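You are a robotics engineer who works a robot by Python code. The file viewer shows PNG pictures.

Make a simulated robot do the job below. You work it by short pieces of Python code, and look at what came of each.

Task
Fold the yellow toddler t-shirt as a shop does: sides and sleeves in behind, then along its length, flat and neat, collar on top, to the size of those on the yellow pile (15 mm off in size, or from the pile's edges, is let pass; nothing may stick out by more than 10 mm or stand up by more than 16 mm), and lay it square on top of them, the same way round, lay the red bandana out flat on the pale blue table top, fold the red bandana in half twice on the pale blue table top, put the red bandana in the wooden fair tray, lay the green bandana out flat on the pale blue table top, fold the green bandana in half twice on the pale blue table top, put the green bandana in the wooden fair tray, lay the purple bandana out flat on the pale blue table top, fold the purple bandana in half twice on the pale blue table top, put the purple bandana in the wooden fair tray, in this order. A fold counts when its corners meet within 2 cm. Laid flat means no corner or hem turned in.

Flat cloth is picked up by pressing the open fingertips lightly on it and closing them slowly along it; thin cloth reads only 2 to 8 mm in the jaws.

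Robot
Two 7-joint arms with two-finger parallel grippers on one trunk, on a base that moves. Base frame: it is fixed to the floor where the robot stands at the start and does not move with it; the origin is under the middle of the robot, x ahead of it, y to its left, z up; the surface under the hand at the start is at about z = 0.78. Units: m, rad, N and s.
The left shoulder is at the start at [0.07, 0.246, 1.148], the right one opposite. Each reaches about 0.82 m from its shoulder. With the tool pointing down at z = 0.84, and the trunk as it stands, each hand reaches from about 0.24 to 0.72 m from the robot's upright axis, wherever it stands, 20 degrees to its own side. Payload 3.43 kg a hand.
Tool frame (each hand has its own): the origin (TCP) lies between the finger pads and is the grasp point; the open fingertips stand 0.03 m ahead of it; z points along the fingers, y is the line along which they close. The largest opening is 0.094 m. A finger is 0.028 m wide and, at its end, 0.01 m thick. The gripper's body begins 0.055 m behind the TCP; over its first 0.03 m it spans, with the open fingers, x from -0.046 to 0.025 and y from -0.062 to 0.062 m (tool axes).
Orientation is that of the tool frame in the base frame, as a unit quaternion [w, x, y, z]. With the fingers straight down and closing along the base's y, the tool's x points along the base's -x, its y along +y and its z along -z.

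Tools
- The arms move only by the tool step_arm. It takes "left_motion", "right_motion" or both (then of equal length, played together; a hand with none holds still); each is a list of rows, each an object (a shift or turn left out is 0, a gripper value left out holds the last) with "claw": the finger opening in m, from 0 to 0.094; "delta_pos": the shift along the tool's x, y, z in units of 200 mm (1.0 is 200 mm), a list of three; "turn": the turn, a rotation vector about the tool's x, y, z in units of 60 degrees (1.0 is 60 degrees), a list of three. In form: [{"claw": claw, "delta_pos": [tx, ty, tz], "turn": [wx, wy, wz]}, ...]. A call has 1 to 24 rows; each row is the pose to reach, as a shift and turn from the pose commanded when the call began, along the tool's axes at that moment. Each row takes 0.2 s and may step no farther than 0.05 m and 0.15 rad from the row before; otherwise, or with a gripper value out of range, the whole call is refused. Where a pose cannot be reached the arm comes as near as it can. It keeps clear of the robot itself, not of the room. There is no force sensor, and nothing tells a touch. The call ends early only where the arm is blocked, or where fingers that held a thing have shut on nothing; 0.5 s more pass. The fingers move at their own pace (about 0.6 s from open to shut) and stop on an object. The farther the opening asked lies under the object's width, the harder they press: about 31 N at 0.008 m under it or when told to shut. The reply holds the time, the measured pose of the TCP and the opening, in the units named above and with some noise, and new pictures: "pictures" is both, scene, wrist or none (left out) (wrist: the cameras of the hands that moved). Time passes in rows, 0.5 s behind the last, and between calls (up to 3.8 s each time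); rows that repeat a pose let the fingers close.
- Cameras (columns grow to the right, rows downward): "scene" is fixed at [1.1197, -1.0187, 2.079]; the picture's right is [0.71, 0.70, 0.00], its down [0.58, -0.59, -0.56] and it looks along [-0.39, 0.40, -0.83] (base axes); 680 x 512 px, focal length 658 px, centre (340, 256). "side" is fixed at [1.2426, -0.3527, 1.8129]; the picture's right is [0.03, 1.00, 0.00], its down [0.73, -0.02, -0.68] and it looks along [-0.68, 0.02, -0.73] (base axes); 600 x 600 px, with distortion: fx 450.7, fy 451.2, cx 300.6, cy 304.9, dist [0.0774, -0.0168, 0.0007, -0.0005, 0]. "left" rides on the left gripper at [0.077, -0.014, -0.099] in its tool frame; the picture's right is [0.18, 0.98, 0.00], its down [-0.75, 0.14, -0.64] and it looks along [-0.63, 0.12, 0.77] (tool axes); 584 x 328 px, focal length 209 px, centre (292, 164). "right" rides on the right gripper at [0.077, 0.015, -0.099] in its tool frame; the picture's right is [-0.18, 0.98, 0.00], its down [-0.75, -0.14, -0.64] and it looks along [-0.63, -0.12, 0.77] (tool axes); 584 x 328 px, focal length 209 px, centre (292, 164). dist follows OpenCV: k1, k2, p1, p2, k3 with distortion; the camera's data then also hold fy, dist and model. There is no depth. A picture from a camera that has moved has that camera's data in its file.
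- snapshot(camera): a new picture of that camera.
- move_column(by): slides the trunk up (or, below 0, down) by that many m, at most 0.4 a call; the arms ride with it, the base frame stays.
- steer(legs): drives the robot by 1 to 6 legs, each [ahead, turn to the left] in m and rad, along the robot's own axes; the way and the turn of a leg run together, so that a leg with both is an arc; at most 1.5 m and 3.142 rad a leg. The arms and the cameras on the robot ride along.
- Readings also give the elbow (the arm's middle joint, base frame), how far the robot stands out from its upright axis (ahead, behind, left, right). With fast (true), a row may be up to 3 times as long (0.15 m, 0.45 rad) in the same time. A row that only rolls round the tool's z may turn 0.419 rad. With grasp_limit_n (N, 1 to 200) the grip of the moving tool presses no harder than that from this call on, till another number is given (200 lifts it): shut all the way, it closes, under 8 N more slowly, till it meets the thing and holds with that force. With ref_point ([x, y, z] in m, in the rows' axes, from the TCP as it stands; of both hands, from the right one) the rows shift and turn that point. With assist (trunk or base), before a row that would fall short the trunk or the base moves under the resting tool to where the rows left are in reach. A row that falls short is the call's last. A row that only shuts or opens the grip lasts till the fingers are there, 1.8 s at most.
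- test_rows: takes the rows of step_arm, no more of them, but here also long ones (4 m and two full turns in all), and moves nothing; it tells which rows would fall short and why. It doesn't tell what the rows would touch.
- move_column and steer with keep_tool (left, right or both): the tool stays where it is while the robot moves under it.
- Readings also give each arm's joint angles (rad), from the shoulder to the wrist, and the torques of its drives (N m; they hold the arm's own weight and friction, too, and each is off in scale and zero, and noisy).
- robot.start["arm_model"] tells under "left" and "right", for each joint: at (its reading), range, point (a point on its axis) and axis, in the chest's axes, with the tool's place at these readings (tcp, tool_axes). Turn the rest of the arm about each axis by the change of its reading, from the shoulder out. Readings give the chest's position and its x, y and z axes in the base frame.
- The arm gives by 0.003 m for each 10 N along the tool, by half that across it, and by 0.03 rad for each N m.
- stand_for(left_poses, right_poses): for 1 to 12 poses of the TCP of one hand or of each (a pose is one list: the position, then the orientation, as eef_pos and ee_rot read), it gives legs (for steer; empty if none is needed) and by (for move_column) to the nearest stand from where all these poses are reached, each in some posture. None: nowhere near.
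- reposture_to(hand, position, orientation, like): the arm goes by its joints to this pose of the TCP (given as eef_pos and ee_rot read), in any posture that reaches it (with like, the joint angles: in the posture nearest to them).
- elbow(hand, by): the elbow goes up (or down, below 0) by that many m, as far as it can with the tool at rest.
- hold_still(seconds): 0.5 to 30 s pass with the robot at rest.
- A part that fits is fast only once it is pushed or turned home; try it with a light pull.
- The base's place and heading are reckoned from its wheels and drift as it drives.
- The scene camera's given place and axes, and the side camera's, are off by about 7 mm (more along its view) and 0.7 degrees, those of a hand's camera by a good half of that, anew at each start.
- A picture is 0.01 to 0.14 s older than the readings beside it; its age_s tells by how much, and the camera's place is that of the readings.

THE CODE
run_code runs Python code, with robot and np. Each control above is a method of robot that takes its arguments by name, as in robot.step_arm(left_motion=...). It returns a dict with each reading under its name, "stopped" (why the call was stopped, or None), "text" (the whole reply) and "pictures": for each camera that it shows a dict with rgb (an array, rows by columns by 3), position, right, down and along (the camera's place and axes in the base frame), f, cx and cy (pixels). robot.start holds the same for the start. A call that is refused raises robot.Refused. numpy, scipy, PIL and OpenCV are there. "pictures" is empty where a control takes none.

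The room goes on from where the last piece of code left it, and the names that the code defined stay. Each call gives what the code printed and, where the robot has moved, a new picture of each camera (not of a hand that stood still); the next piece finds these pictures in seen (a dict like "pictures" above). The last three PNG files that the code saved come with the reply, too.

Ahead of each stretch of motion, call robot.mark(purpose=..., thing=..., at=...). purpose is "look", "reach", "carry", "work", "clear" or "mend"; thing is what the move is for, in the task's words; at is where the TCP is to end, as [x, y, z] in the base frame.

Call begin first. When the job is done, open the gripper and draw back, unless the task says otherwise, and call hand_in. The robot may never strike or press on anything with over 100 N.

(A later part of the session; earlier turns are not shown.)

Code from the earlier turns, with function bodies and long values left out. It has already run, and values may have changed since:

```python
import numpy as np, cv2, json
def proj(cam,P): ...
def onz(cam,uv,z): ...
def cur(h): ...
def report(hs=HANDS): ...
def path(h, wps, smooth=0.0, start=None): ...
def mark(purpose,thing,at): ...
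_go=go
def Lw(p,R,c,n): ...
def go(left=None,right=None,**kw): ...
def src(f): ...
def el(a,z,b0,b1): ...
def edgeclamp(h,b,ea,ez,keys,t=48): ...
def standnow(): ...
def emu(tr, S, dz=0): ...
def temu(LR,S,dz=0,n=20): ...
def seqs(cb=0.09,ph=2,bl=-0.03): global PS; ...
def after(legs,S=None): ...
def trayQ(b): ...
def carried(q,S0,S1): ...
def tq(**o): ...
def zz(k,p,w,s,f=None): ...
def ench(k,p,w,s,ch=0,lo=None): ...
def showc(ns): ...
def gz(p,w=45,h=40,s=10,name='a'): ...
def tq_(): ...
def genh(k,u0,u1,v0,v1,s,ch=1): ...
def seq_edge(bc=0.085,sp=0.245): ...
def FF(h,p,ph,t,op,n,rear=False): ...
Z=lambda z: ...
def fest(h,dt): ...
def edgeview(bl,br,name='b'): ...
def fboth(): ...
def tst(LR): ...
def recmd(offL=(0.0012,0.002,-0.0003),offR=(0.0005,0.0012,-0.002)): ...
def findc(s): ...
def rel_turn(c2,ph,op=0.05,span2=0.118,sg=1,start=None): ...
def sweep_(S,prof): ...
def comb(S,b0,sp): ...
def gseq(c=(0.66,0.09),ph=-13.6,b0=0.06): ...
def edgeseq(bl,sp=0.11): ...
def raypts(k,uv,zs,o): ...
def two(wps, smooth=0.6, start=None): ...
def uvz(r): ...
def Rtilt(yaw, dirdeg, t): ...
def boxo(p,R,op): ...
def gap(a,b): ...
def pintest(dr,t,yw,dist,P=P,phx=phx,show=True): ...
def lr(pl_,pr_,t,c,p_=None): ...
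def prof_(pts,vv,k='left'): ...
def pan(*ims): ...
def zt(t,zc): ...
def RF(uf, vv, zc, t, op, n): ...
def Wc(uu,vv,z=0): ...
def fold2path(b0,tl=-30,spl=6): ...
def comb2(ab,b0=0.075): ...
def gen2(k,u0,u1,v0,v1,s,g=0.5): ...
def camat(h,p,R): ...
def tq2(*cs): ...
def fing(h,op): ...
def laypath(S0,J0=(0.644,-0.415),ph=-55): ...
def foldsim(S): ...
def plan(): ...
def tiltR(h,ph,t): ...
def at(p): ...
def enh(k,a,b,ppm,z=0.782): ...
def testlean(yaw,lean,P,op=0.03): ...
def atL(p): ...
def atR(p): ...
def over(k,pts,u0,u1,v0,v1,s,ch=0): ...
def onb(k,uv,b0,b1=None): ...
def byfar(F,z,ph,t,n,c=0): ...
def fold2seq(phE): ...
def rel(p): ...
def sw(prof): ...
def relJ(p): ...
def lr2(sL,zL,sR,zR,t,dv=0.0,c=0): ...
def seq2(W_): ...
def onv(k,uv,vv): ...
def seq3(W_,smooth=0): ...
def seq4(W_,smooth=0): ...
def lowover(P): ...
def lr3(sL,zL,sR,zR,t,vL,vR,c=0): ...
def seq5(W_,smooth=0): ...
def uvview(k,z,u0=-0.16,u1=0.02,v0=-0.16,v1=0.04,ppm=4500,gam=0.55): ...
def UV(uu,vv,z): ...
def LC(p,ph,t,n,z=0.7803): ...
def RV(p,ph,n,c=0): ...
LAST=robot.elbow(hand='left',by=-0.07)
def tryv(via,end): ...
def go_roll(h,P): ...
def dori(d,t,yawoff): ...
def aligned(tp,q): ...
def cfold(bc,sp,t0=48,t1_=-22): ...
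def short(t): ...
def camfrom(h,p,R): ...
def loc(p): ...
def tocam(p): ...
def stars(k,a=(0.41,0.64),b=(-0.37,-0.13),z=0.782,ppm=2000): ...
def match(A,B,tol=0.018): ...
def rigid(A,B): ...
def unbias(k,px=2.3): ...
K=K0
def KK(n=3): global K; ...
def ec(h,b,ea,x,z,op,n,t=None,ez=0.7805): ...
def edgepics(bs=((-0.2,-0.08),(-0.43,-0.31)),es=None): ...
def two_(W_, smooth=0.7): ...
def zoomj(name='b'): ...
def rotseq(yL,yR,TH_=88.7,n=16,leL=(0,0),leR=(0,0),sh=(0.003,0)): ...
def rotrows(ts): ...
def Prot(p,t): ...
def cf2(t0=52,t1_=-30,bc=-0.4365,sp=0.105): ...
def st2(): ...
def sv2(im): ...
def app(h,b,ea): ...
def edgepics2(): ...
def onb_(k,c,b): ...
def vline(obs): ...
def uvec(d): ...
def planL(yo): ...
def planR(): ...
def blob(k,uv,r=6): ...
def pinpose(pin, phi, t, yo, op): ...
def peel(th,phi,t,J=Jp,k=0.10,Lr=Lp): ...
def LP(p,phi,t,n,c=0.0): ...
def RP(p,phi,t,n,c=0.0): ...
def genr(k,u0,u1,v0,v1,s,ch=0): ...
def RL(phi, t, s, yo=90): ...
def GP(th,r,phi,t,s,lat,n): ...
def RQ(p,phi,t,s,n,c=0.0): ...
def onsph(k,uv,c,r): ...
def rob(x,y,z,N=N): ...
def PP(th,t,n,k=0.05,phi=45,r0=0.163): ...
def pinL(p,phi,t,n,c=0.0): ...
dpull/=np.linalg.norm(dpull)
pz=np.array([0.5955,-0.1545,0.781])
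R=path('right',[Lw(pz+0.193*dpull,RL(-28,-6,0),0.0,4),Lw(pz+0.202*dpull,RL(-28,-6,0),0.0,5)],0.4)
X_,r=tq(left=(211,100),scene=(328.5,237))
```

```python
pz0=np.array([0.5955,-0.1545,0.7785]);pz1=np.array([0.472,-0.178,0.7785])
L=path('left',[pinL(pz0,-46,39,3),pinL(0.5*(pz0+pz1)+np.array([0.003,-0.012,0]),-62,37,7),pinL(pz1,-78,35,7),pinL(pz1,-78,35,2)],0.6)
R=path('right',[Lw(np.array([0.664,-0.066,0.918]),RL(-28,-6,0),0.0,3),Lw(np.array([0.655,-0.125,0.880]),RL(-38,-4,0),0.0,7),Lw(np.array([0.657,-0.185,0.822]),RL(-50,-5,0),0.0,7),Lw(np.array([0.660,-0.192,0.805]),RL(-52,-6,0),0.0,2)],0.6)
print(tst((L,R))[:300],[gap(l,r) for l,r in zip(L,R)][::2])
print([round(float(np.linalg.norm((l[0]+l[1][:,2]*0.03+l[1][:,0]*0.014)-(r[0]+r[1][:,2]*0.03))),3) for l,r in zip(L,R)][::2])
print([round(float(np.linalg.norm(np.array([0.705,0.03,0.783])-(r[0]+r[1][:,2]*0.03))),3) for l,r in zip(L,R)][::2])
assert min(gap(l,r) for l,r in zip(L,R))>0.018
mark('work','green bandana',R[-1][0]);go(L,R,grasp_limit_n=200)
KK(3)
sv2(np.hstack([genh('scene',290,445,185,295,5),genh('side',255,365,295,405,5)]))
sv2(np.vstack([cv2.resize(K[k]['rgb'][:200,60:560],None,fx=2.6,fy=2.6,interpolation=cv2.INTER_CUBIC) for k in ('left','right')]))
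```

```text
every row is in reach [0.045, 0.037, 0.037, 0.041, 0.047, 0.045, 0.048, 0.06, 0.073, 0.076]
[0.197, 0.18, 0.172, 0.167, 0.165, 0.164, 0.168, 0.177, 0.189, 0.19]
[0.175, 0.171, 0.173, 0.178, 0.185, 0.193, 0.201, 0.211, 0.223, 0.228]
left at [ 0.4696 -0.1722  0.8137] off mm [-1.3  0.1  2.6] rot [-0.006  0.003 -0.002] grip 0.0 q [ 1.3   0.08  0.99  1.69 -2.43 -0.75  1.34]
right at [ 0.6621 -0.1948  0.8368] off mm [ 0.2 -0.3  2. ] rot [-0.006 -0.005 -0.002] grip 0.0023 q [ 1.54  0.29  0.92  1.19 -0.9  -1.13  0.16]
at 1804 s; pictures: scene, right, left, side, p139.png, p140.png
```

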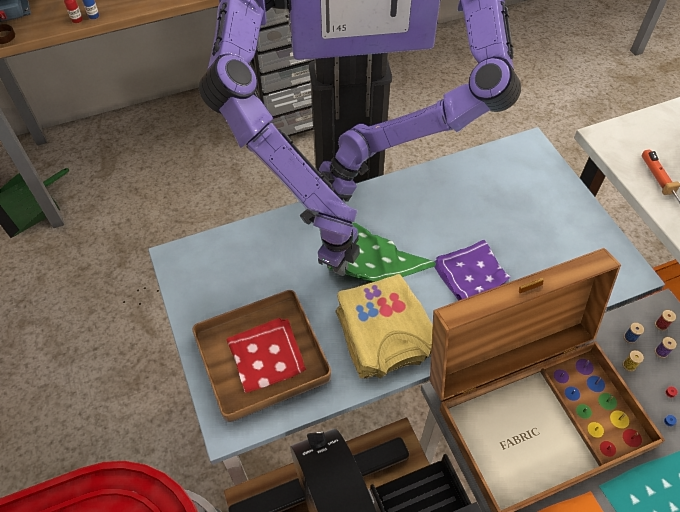

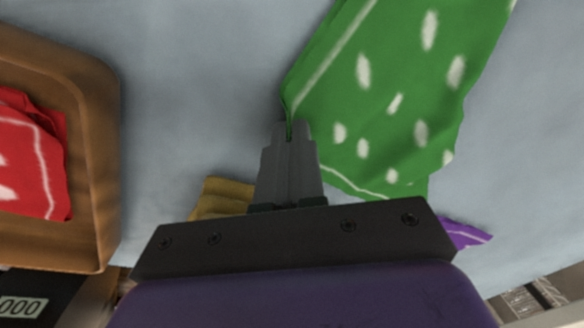

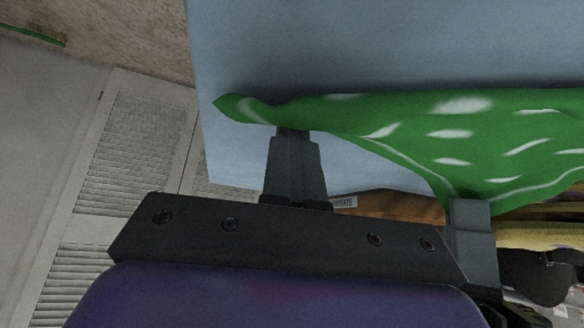

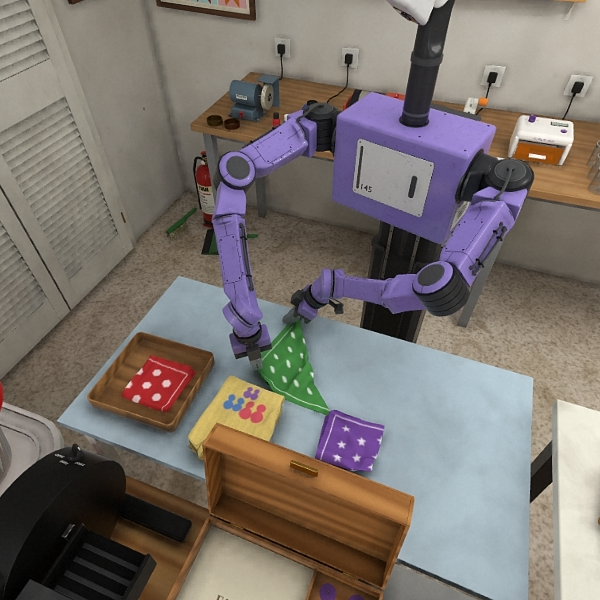

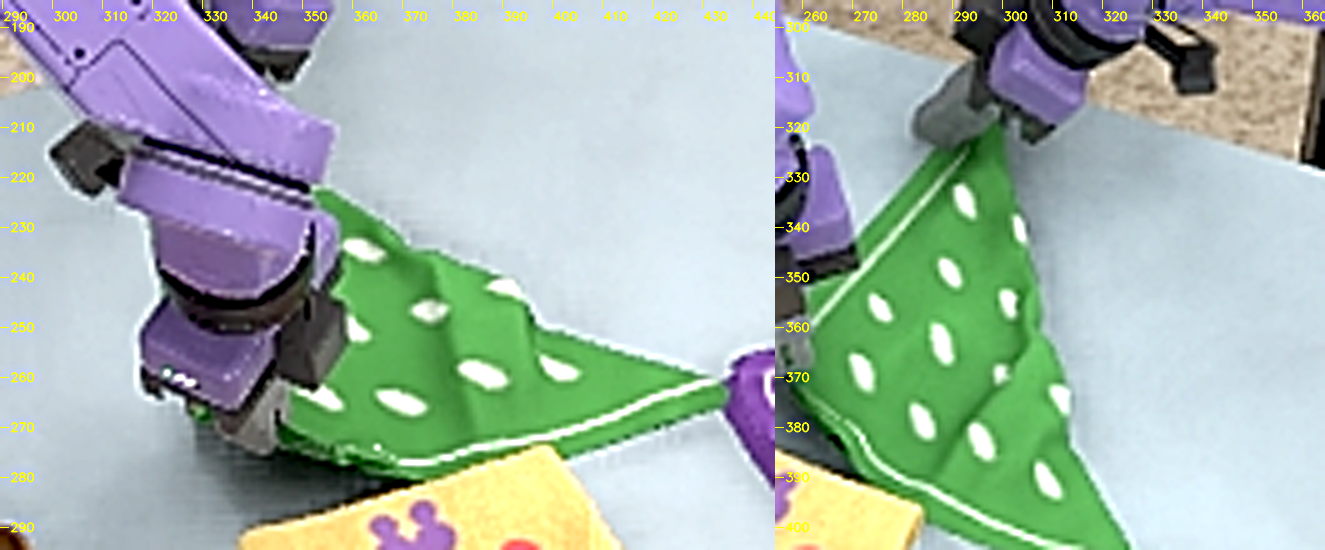

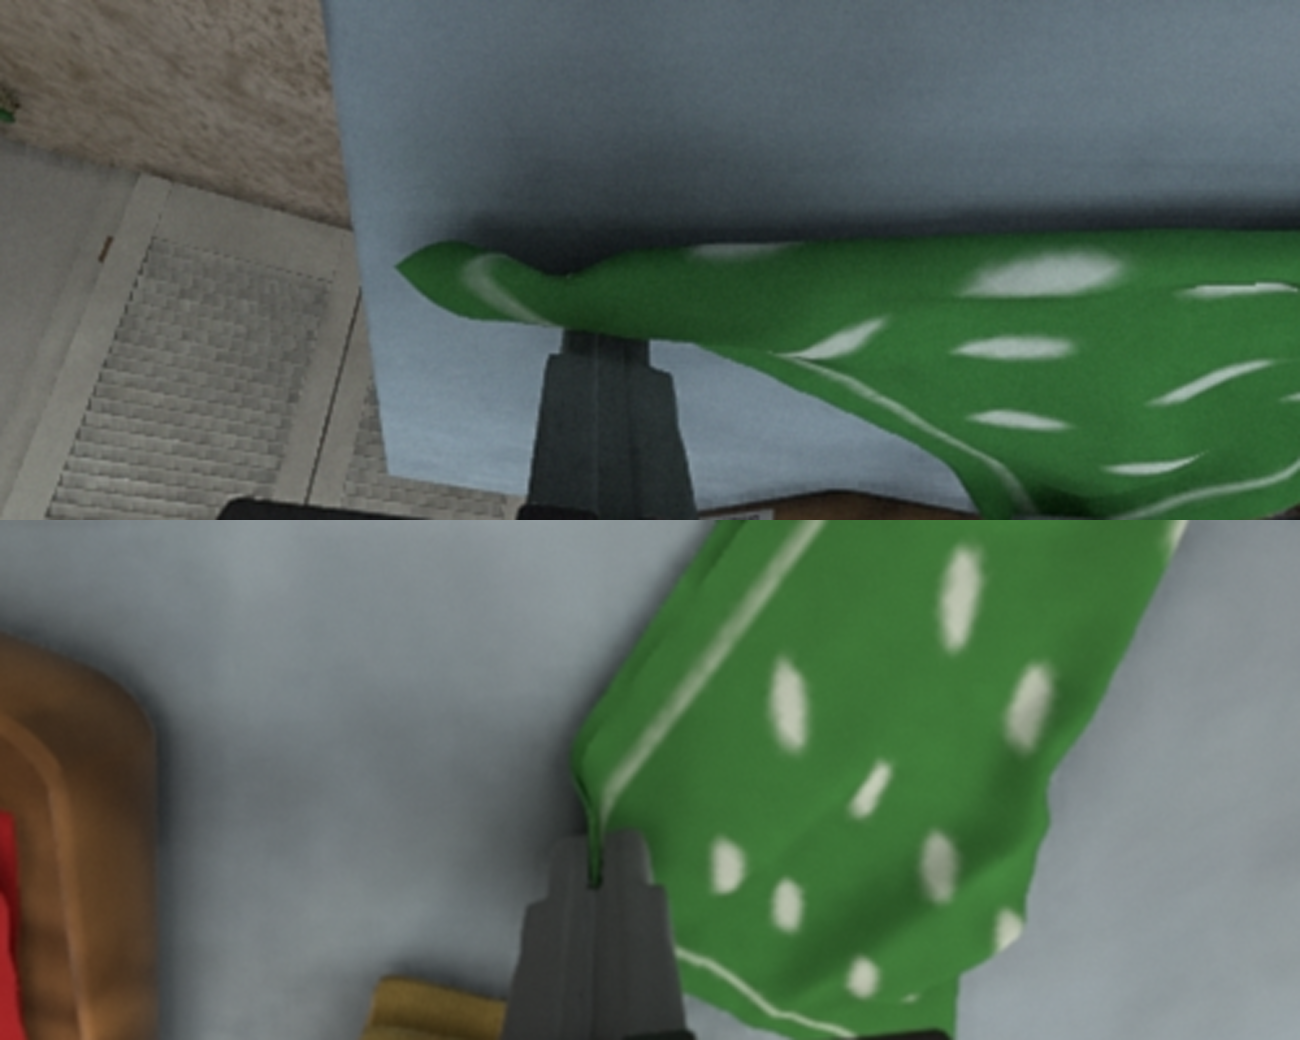

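```python
pz2=np.array([0.440,-0.166,0.7785]);pz3=pz2+Z(-0.002)
pi0=np.array([0.628,-0.184,0.780]);dr=uvec(-4)
def rp(p,op,n,c=None,t=2): 
    w=pinpose(p,-52,t,90,op);return (w[0],w[1],op if c is None else c,n)
L=path('left',[pinL(pz2,-82,35,5),pinL(pz3,-82,35,2),pinL(pz3,-82,35,13)],0.4)
R=path('right',[rp(pi0+Z(0.008),0.0023,5,0.0),rp(pi0,0.0023,2,0.0),rp(pi0,0.016,2),rp(pi0,0.024,2),rp(pi0,0.024,1),rp(pi0+dr*0.040,0.024,8)],0.0)
print(tst((L,R))[:300],[gap(l,r) for l,r in zip(L,R)][::3])
mark('work','green bandana',R[-1][0]);go(L,R)
KK(3)
sv2(np.hstack([genh('scene',290,445,185,295,5),genh('side',245,355,295,405,5)]))
sv2(np.vstack([cv2.resize(K[k]['rgb'][:200,60:560],None,fx=2.6,fy=2.6,interpolation=cv2.INTER_CUBIC) for k in ('left','right')]))
```

```text
every row is in reach [0.074, 0.066, 0.057, 0.065, 0.07, 0.08, 0.091]
left at [ 0.438  -0.1597  0.8135] off mm [-1.2  0.7  4.4] rot [-0.011  0.002 -0.005] grip 0.0 q [ 1.28  0.1   0.98  1.77 -2.48 -0.77  1.34]
right at [ 0.675  -0.1955  0.8121] off mm [ 0.4 -0.1  1.7] rot [-0.003 -0.001 -0.003] grip 0.0244 q [ 1.51  0.2   0.85  1.13 -1.04 -1.04  0.24]
at 1808 s; pictures: scene, right, left, side, p141.png, p142.png
```

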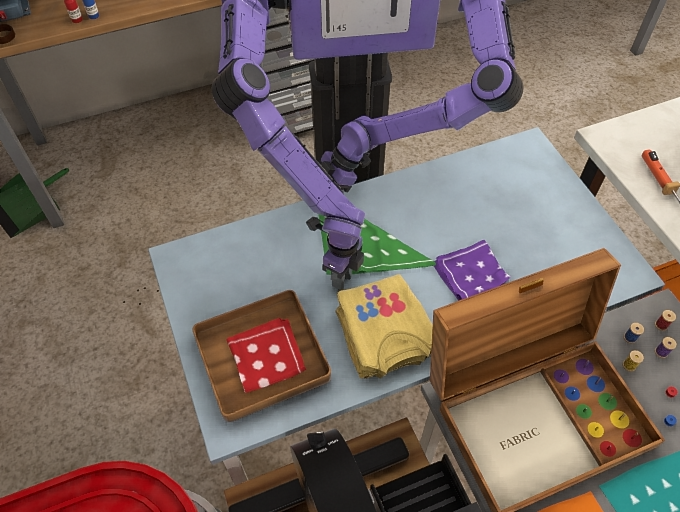

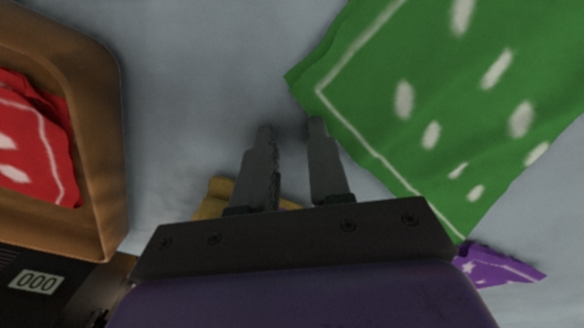

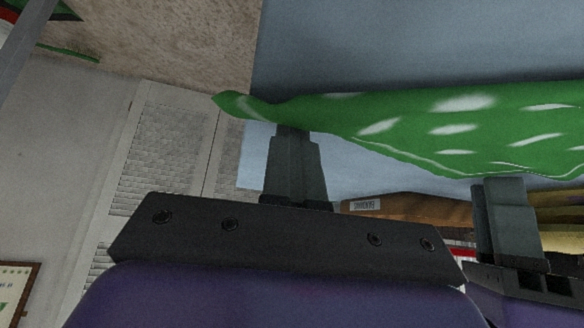

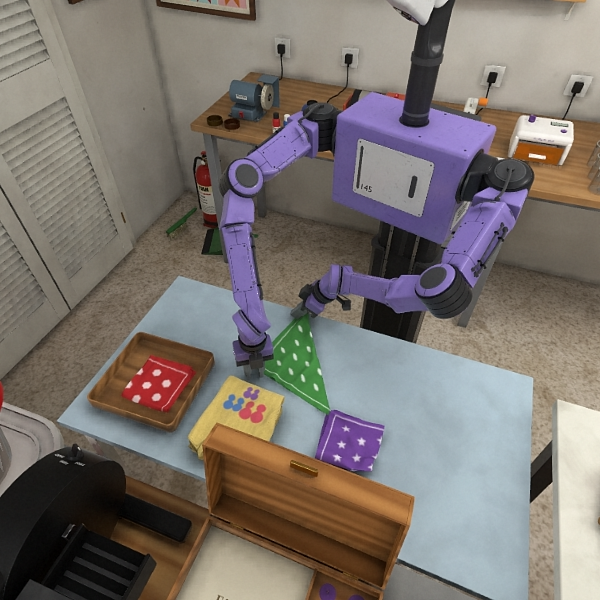

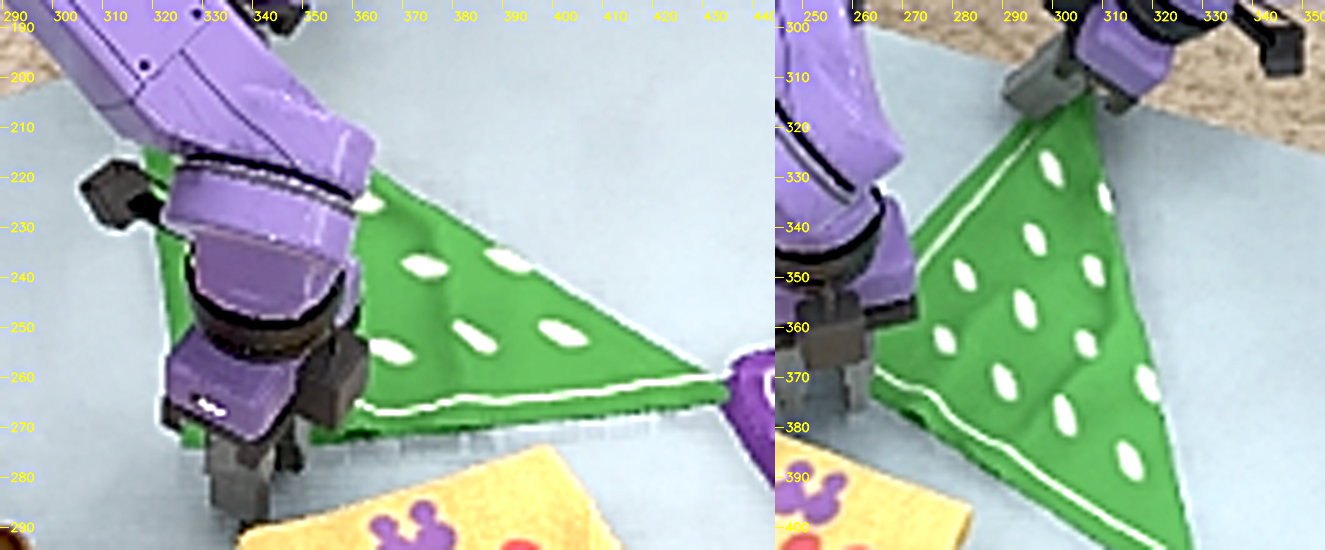

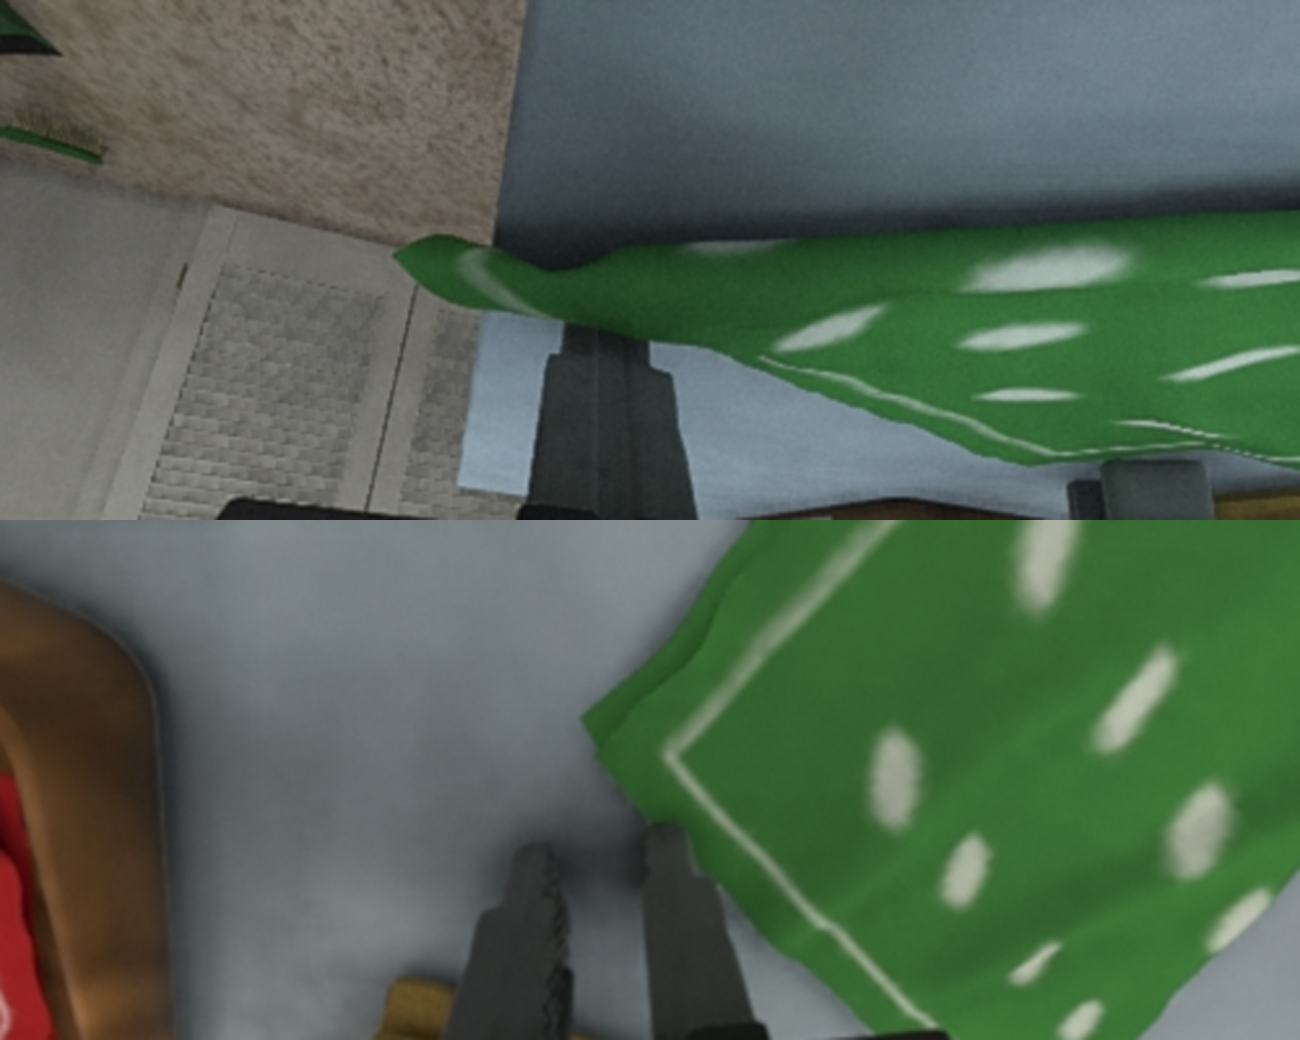

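```python
for uv in [(284,76),(290,91),(317,91)]: print(np.round(onz(K['right'],np.array(uv,float),0.783),4))
tp_=onz(K['right'],np.array([290,91.]),0.783)
q0=np.array([tp_[0]-0.040,tp_[1]+0.042,0.778]);print(q0)
L=path('left',[pinL(pz2+Z(-0.003),-82,35,3),pinL(pz2+Z(-0.003),-82,35,7)])
pr,Rr,_=cur('right');tr=pr+Rr[:,2]*0.03
R=path('right',[RQ(tr+np.array([-0.01,0.003,0.016]),-52,2,0,2,0.016),RQ(q0+Z(0.022),-52,0,0,4,0.0),RQ(q0+Z(0.007),-52,0,0,2),RQ(q0,-52,0,0,2)],0.4)
print(tst((L,R))[:300],[gap(l,r) for l,r in zip(L,R)][::3])
assert min(gap(l,r) for l,r in zip(L,R))>0.018
mark('work','green bandana',R[-1][0]);go(L,R)
KK(2);im0=genh('right',150,450,0,190,4)
R=path('right',[RQ(q0+uvec(0)*0.028,-52,0,0,7)],0.4);go(None,R);report(['left'])
KK(3)
sv2(np.vstack([im0,genh('right',150,450,0,190,4)]))
sv2(cv2.resize(K['left']['rgb'][:200,60:560],None,fx=2.6,fy=2.6,interpolation=cv2.INTER_CUBIC))
```

```text
[ 0.6416 -0.2191  0.783 ]
[ 0.6479 -0.2119  0.783 ]
[ 0.6399 -0.1973  0.783 ]
[ 0.60790984 -0.16991399  0.778     ]
every row is in reach [0.093, 0.071, 0.048, 0.041]
left at [ 0.4381 -0.1596  0.8134] off mm [-1.1  0.7  5.3] rot [-0.011  0.002 -0.005] grip 0.0 q [ 1.28  0.1   0.98  1.77 -2.49 -0.77  1.34]
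right at [ 0.6084 -0.1687  0.8102] off mm [0.4 1.2 2.2] rot [-0.008 -0.002 -0.009] grip 0.0 q [ 1.6   0.27  0.78  1.46 -1.18 -0.94  0.47]
right at [ 0.6363 -0.1697  0.8101] off mm [0.3 0.2 2.1] rot [-0.008 -0.002 -0.009] grip 0.0 q [ 1.56  0.23  0.82  1.32 -1.1  -0.98  0.38]
left at [ 0.4381 -0.1596  0.8134] off mm [-1.1  0.7  5.3] rot [-0.011  0.002 -0.005] grip 0.0 q [ 1.28  0.1   0.98  1.77 -2.49 -0.77  1.34]
at 1812 s; pictures: scene, right, side, p143.png, p144.png
```

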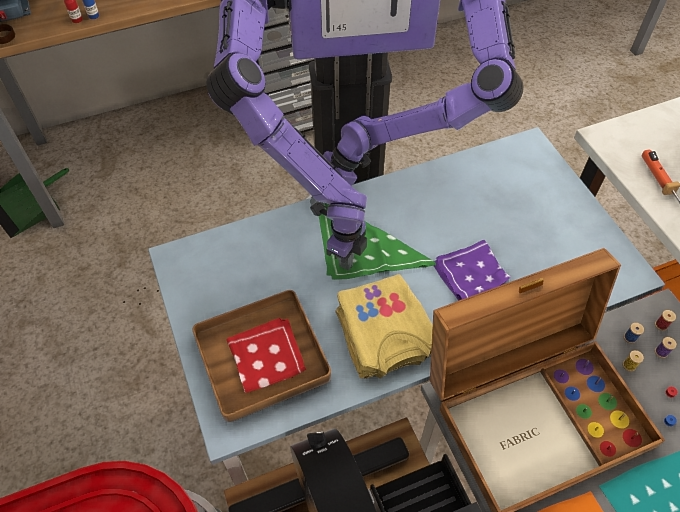

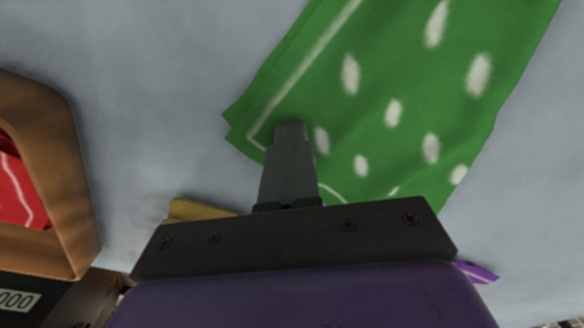

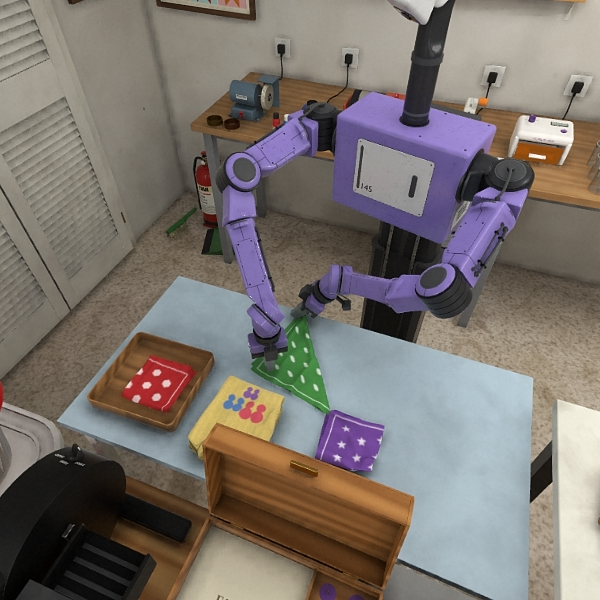

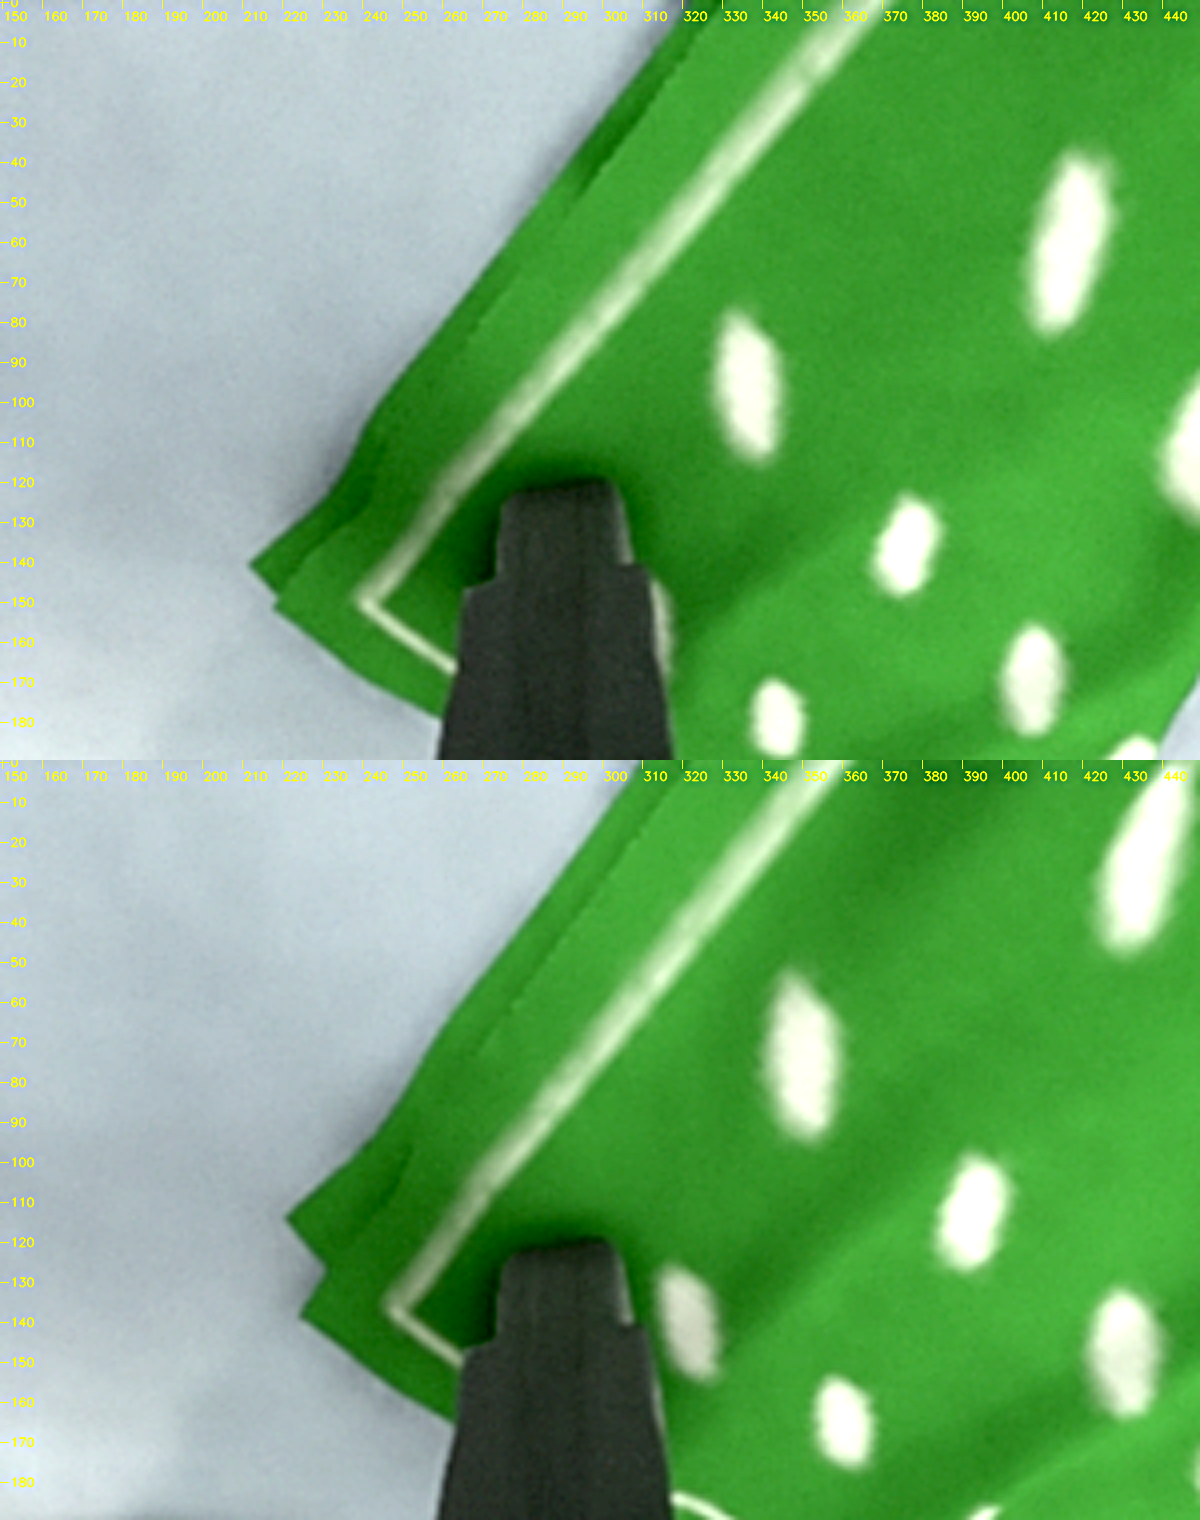

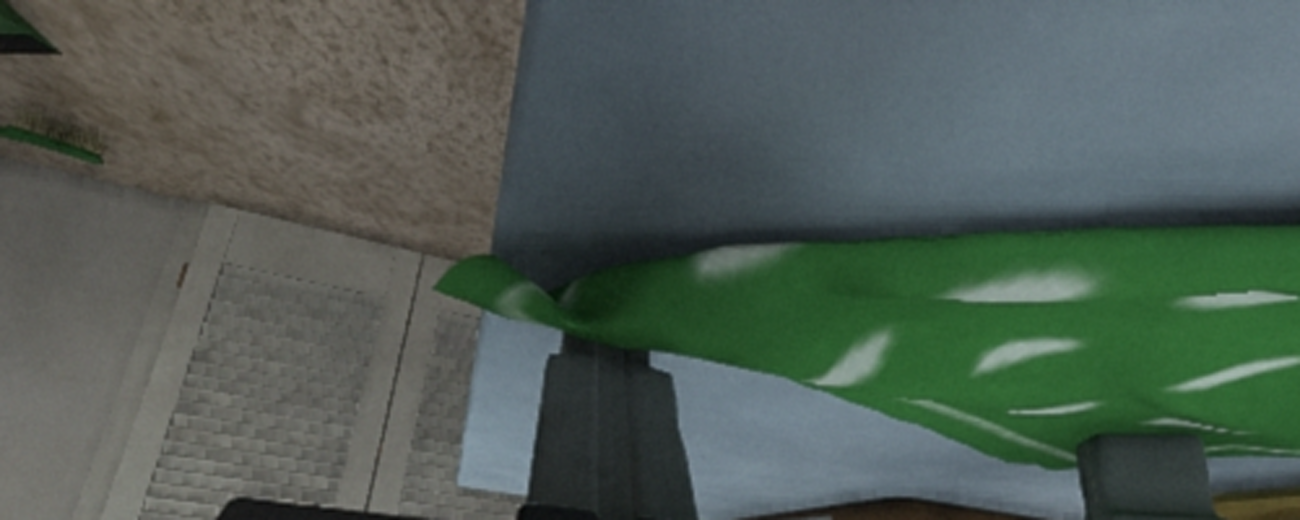

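```python
q1=q0+uvec(0)*0.028+Z(-0.0017)
R=path('right',[RQ(q1,-52,0,0,2),RQ(q1+uvec(0)*0.022,-52,0,0,6)],0.0);mark('work','green bandana',R[-1][0]);go(None,R);report(['left'])
KK(3)
sv2(genh('right',150,450,0,190,4))
sv2(cv2.resize(K['left']['rgb'][:200,60:560],None,fx=2.6,fy=2.6,interpolation=cv2.INTER_CUBIC))
sv2(np.hstack([genh('scene',300,445,185,295,5),genh('side',235,345,295,405,5)]))
```

```text
right at [ 0.6568 -0.1695  0.8098] off mm [-1.1  0.4  3.5] rot [-0.006 -0.001 -0.009] grip 0.0 q [ 1.52  0.19  0.84  1.2  -1.04 -1.02  0.3 ]
left at [ 0.4381 -0.1596  0.8134] off mm [-1.1  0.7  5.3] rot [-0.012 -0.002 -0.005] grip 0.0 q [ 1.28  0.1   0.98  1.77 -2.49 -0.77  1.34]
at 1815 s; pictures: scene, right, side, p145.png, p146.png, p147.png
```

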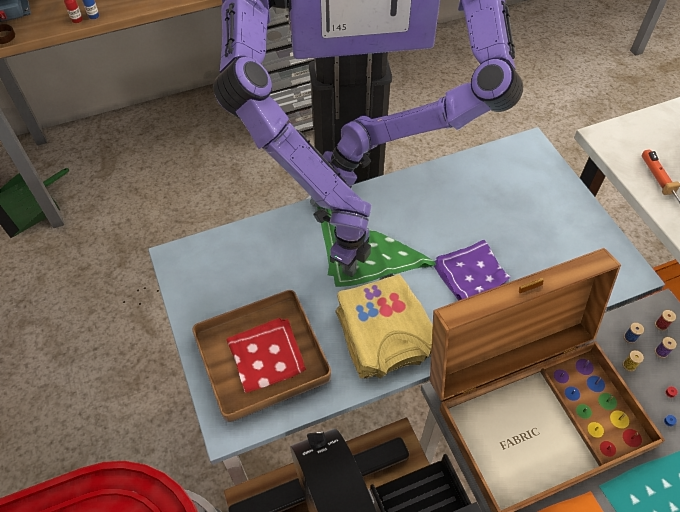

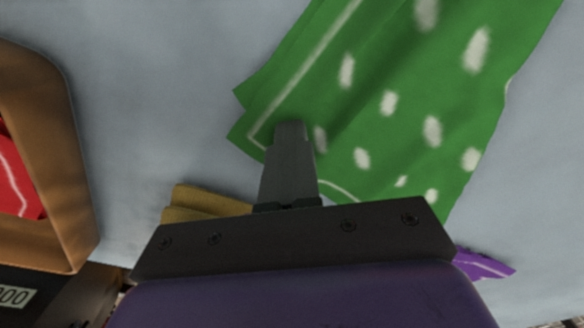

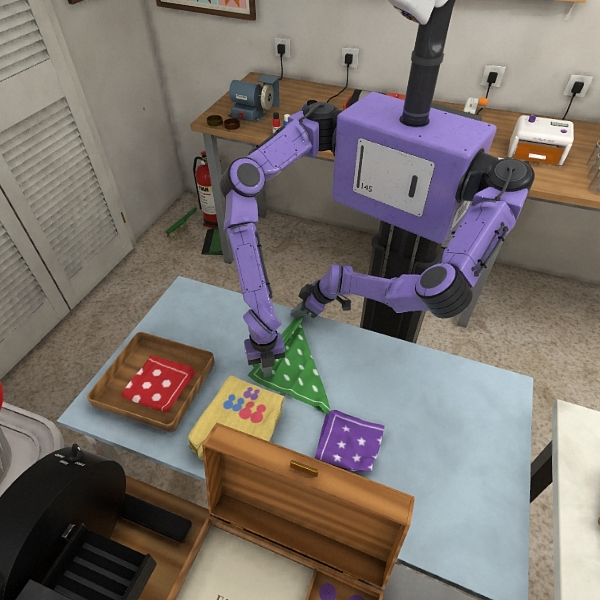

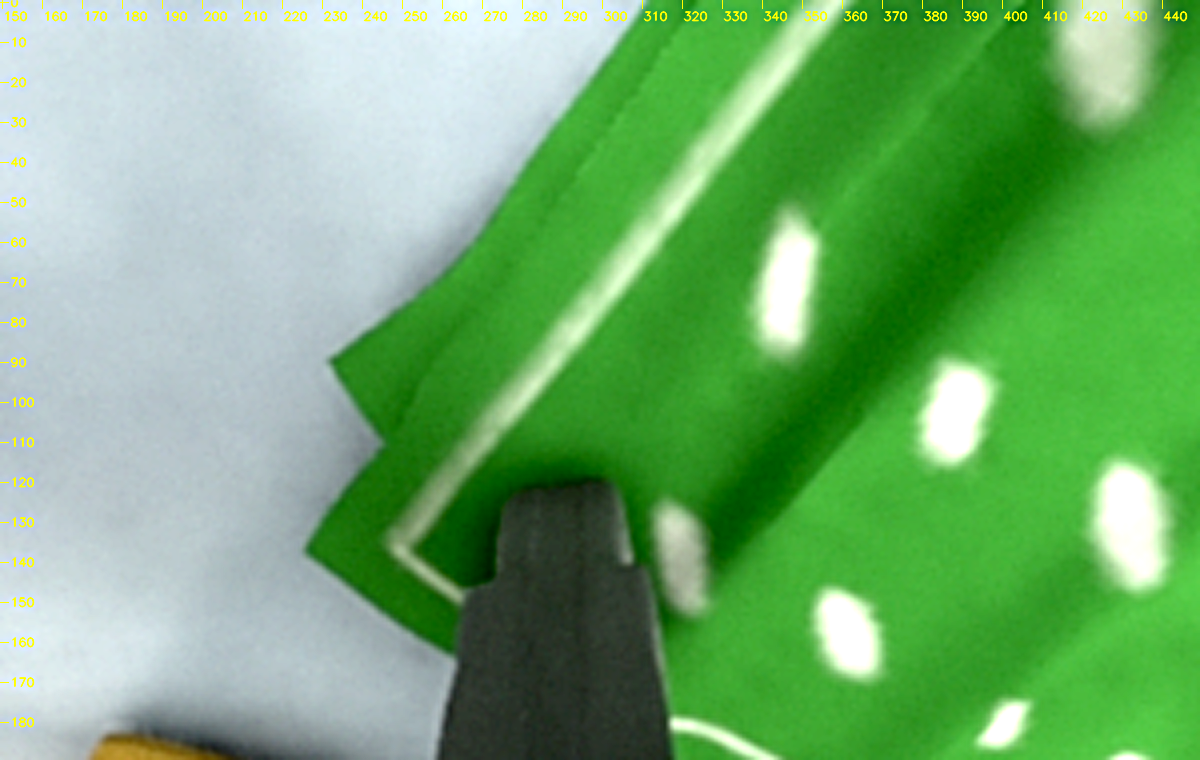

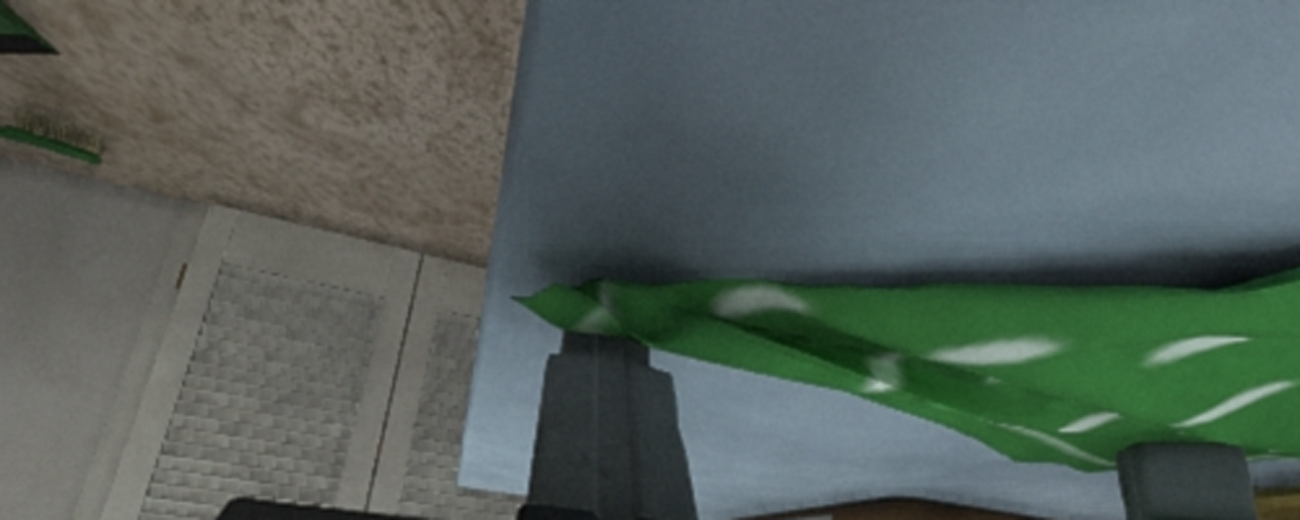

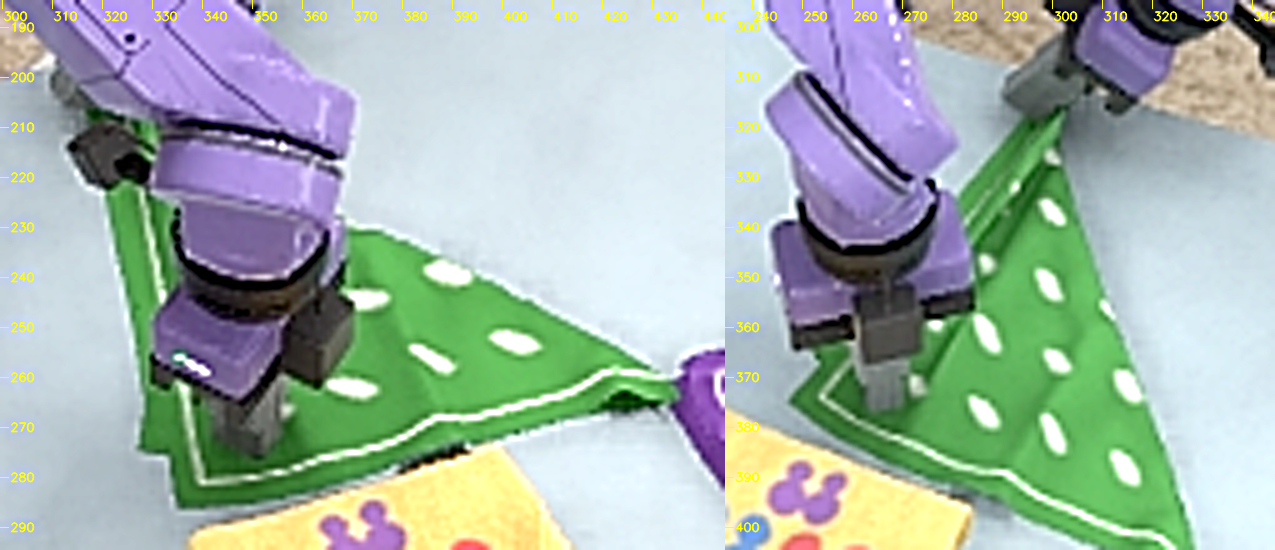

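```python
Zt,Yt,Yh,Zh=[onz(K['right'],np.array(uv,float),0.782) for uv in [(225,137),(232,90),(245,110),(262,163)]]
print(Zt,Yt,Yh,Zh)
print(np.round(onz(K['scene'],np.array([335,286.]),0.782),4),np.round(onz(K['side'],np.array([248,374.]),0.782),4))
print(np.degrees(np.arctan2(*(Yh-Yt)[1::-1])),np.degrees(np.arctan2(*(Zh-Zt)[1::-1])))
```

```text
[ 0.67988238 -0.21145229  0.782     ] [ 0.64460895 -0.21688071  0.782     ] [ 0.65344185 -0.20547828  0.782     ] [ 0.6898632  -0.17894517  0.782     ]
[ 0.6786 -0.2156  0.782 ] [ 0.6768 -0.2143  0.782 ]
52.236847936517435 72.93167835252703
at 1815 s; pictures: none, as the robot has not moved
```

```python
pinZ=np.array([0.6635,-0.1953,0.779]);phZ=-35
def rp(p,op,n,c=None,t=-3,ph=None):
    w=pinpose(p,phZ if ph is None else ph,t,90,op);return (w[0],w[1],op if c is None else c,n)
pr,Rr,_=cur('right');tr=pr+Rr[:,2]*0.03
R=path('right',[RQ(tr+Z(0.02),-50,0,0,2,0.0),rp(pinZ+Z(0.024),0.038,3),rp(pinZ+Z(0.010),0.038,2)],0.4)
mark('reach','green bandana',R[-1][0]);go(None,R)
KK(3)
im=genh('right',190,390,30,180,6).copy()
for q in [pinZ+Z(0.003)+uvec(phZ+90)*s*0.014+uvec(phZ)*o for s in(-1,1) for o in (0,0.038)]:
    u_,v_=proj(K['right'],q);cv2.circle(im,(int((u_-190)*6),int((v_-30)*6)),4,(255,0,0),-1)
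sv2(im)
```

```text
right at [ 0.6801 -0.2069  0.82  ] off mm [-0.2  0.2  2. ] rot [-0.005 -0.004 -0.003] grip 0.038 q [ 1.46  0.24  0.96  1.04 -0.95 -1.16 -0.16]
at 1817 s; pictures: scene, right, side, p148.png
```

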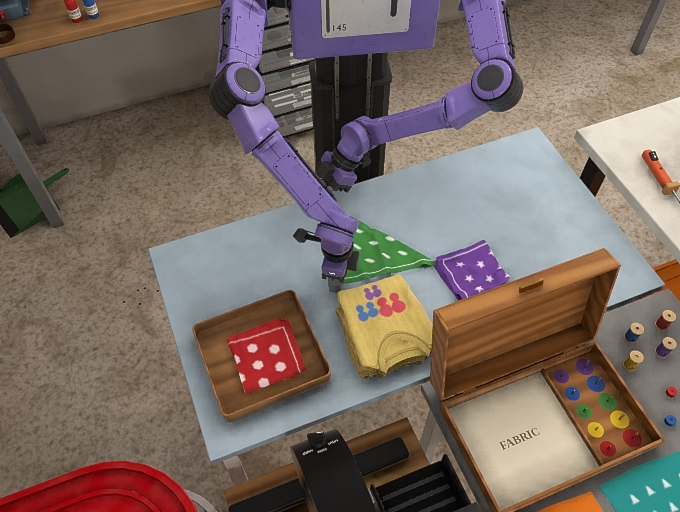

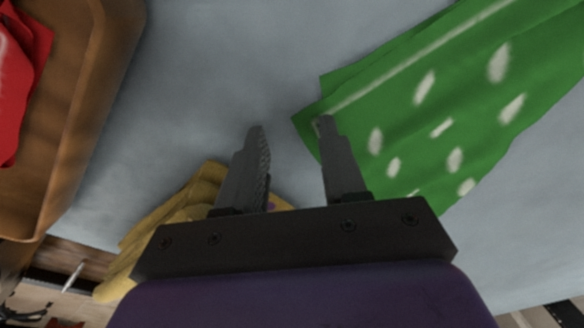

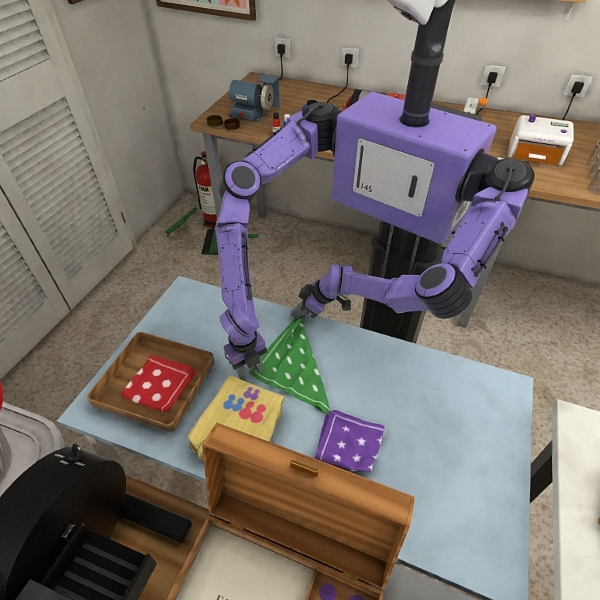

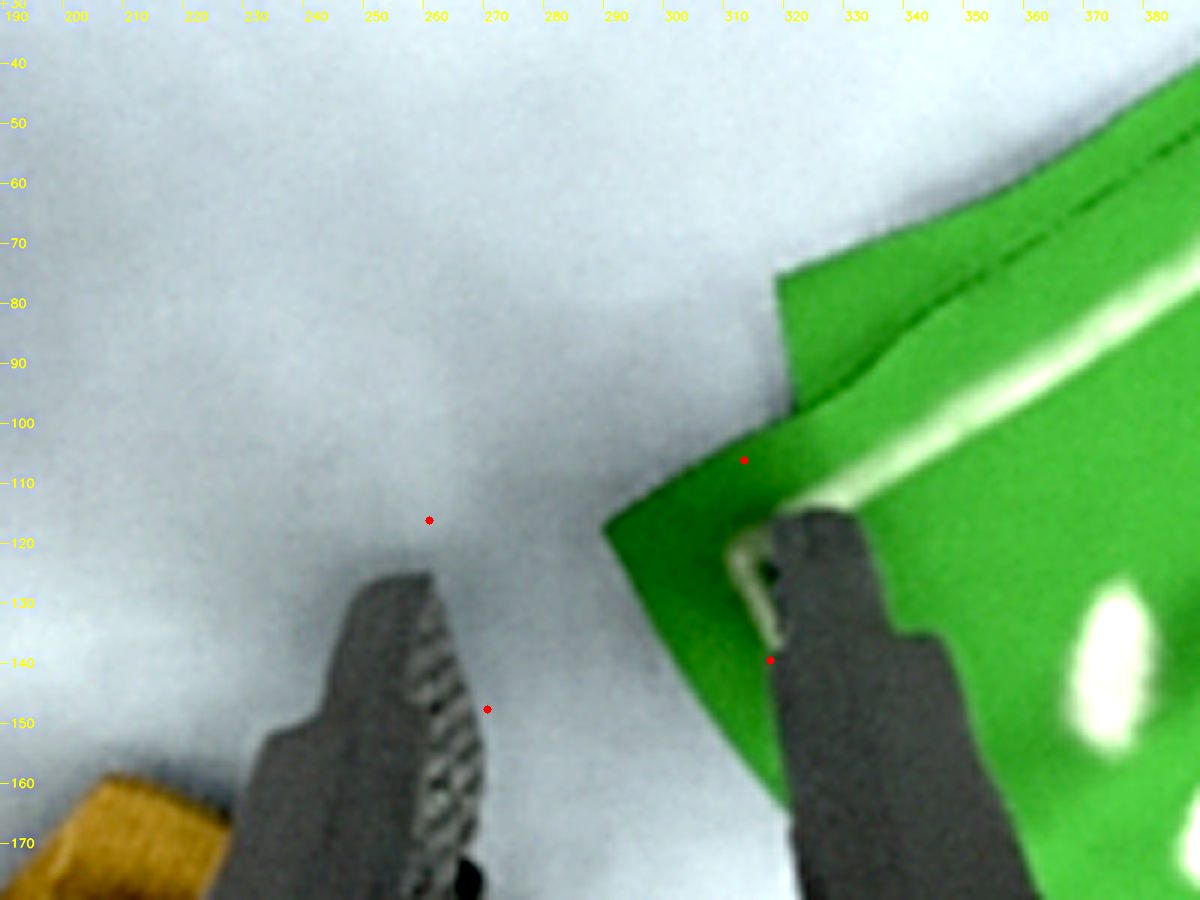

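```python
pinZ=pinZ-uvec(phZ)*0.004;pinZ[2]=0.779
W=[rp(pinZ+Z(0.002),0.038,1),rp(pinZ,0.038,1)]
for op in (0.031,0.024,0.017,0.010):
    W.append(rp(pinZ+Z(-(0.038-op)*0.052),op,1))
W+=[rp(pinZ+Z(-0.0017),0.003,1,0.0),rp(pinZ+Z(-0.0015),0.002,3,0.0)]
R=path('right',W,0.0);mark('reach','green bandana',R[-1][0]);go(None,R)
R=path('right',[rp(pinZ+np.array([-0.015,0.008,0.035]),0.002,4,0.0)],0.4);mark('work','green bandana',R[-1][0]);go(None,R)
KK(3)
sv2(genh('right',190,420,20,190,5))
sv2(np.hstack([genh('scene',300,445,185,295,5),genh('side',235,345,295,405,5)]))
```

```text
right at [ 0.6628 -0.1946  0.8097] off mm [ 0.4 -0.1  2.3] rot [-0.008 -0.004 -0.005] grip 0.0017 q [ 1.46  0.26  0.94  1.13 -1.02 -1.12 -0.09]
right at [ 0.647  -0.1861  0.8459] off mm [-0.4  0.4  2. ] rot [-0.006 -0.005 -0.005] grip 0.0017 q [ 1.58  0.31  0.91  1.32 -1.01 -1.12  0.01]
at 1820 s; pictures: scene, right, side, p149.png, p150.png
```

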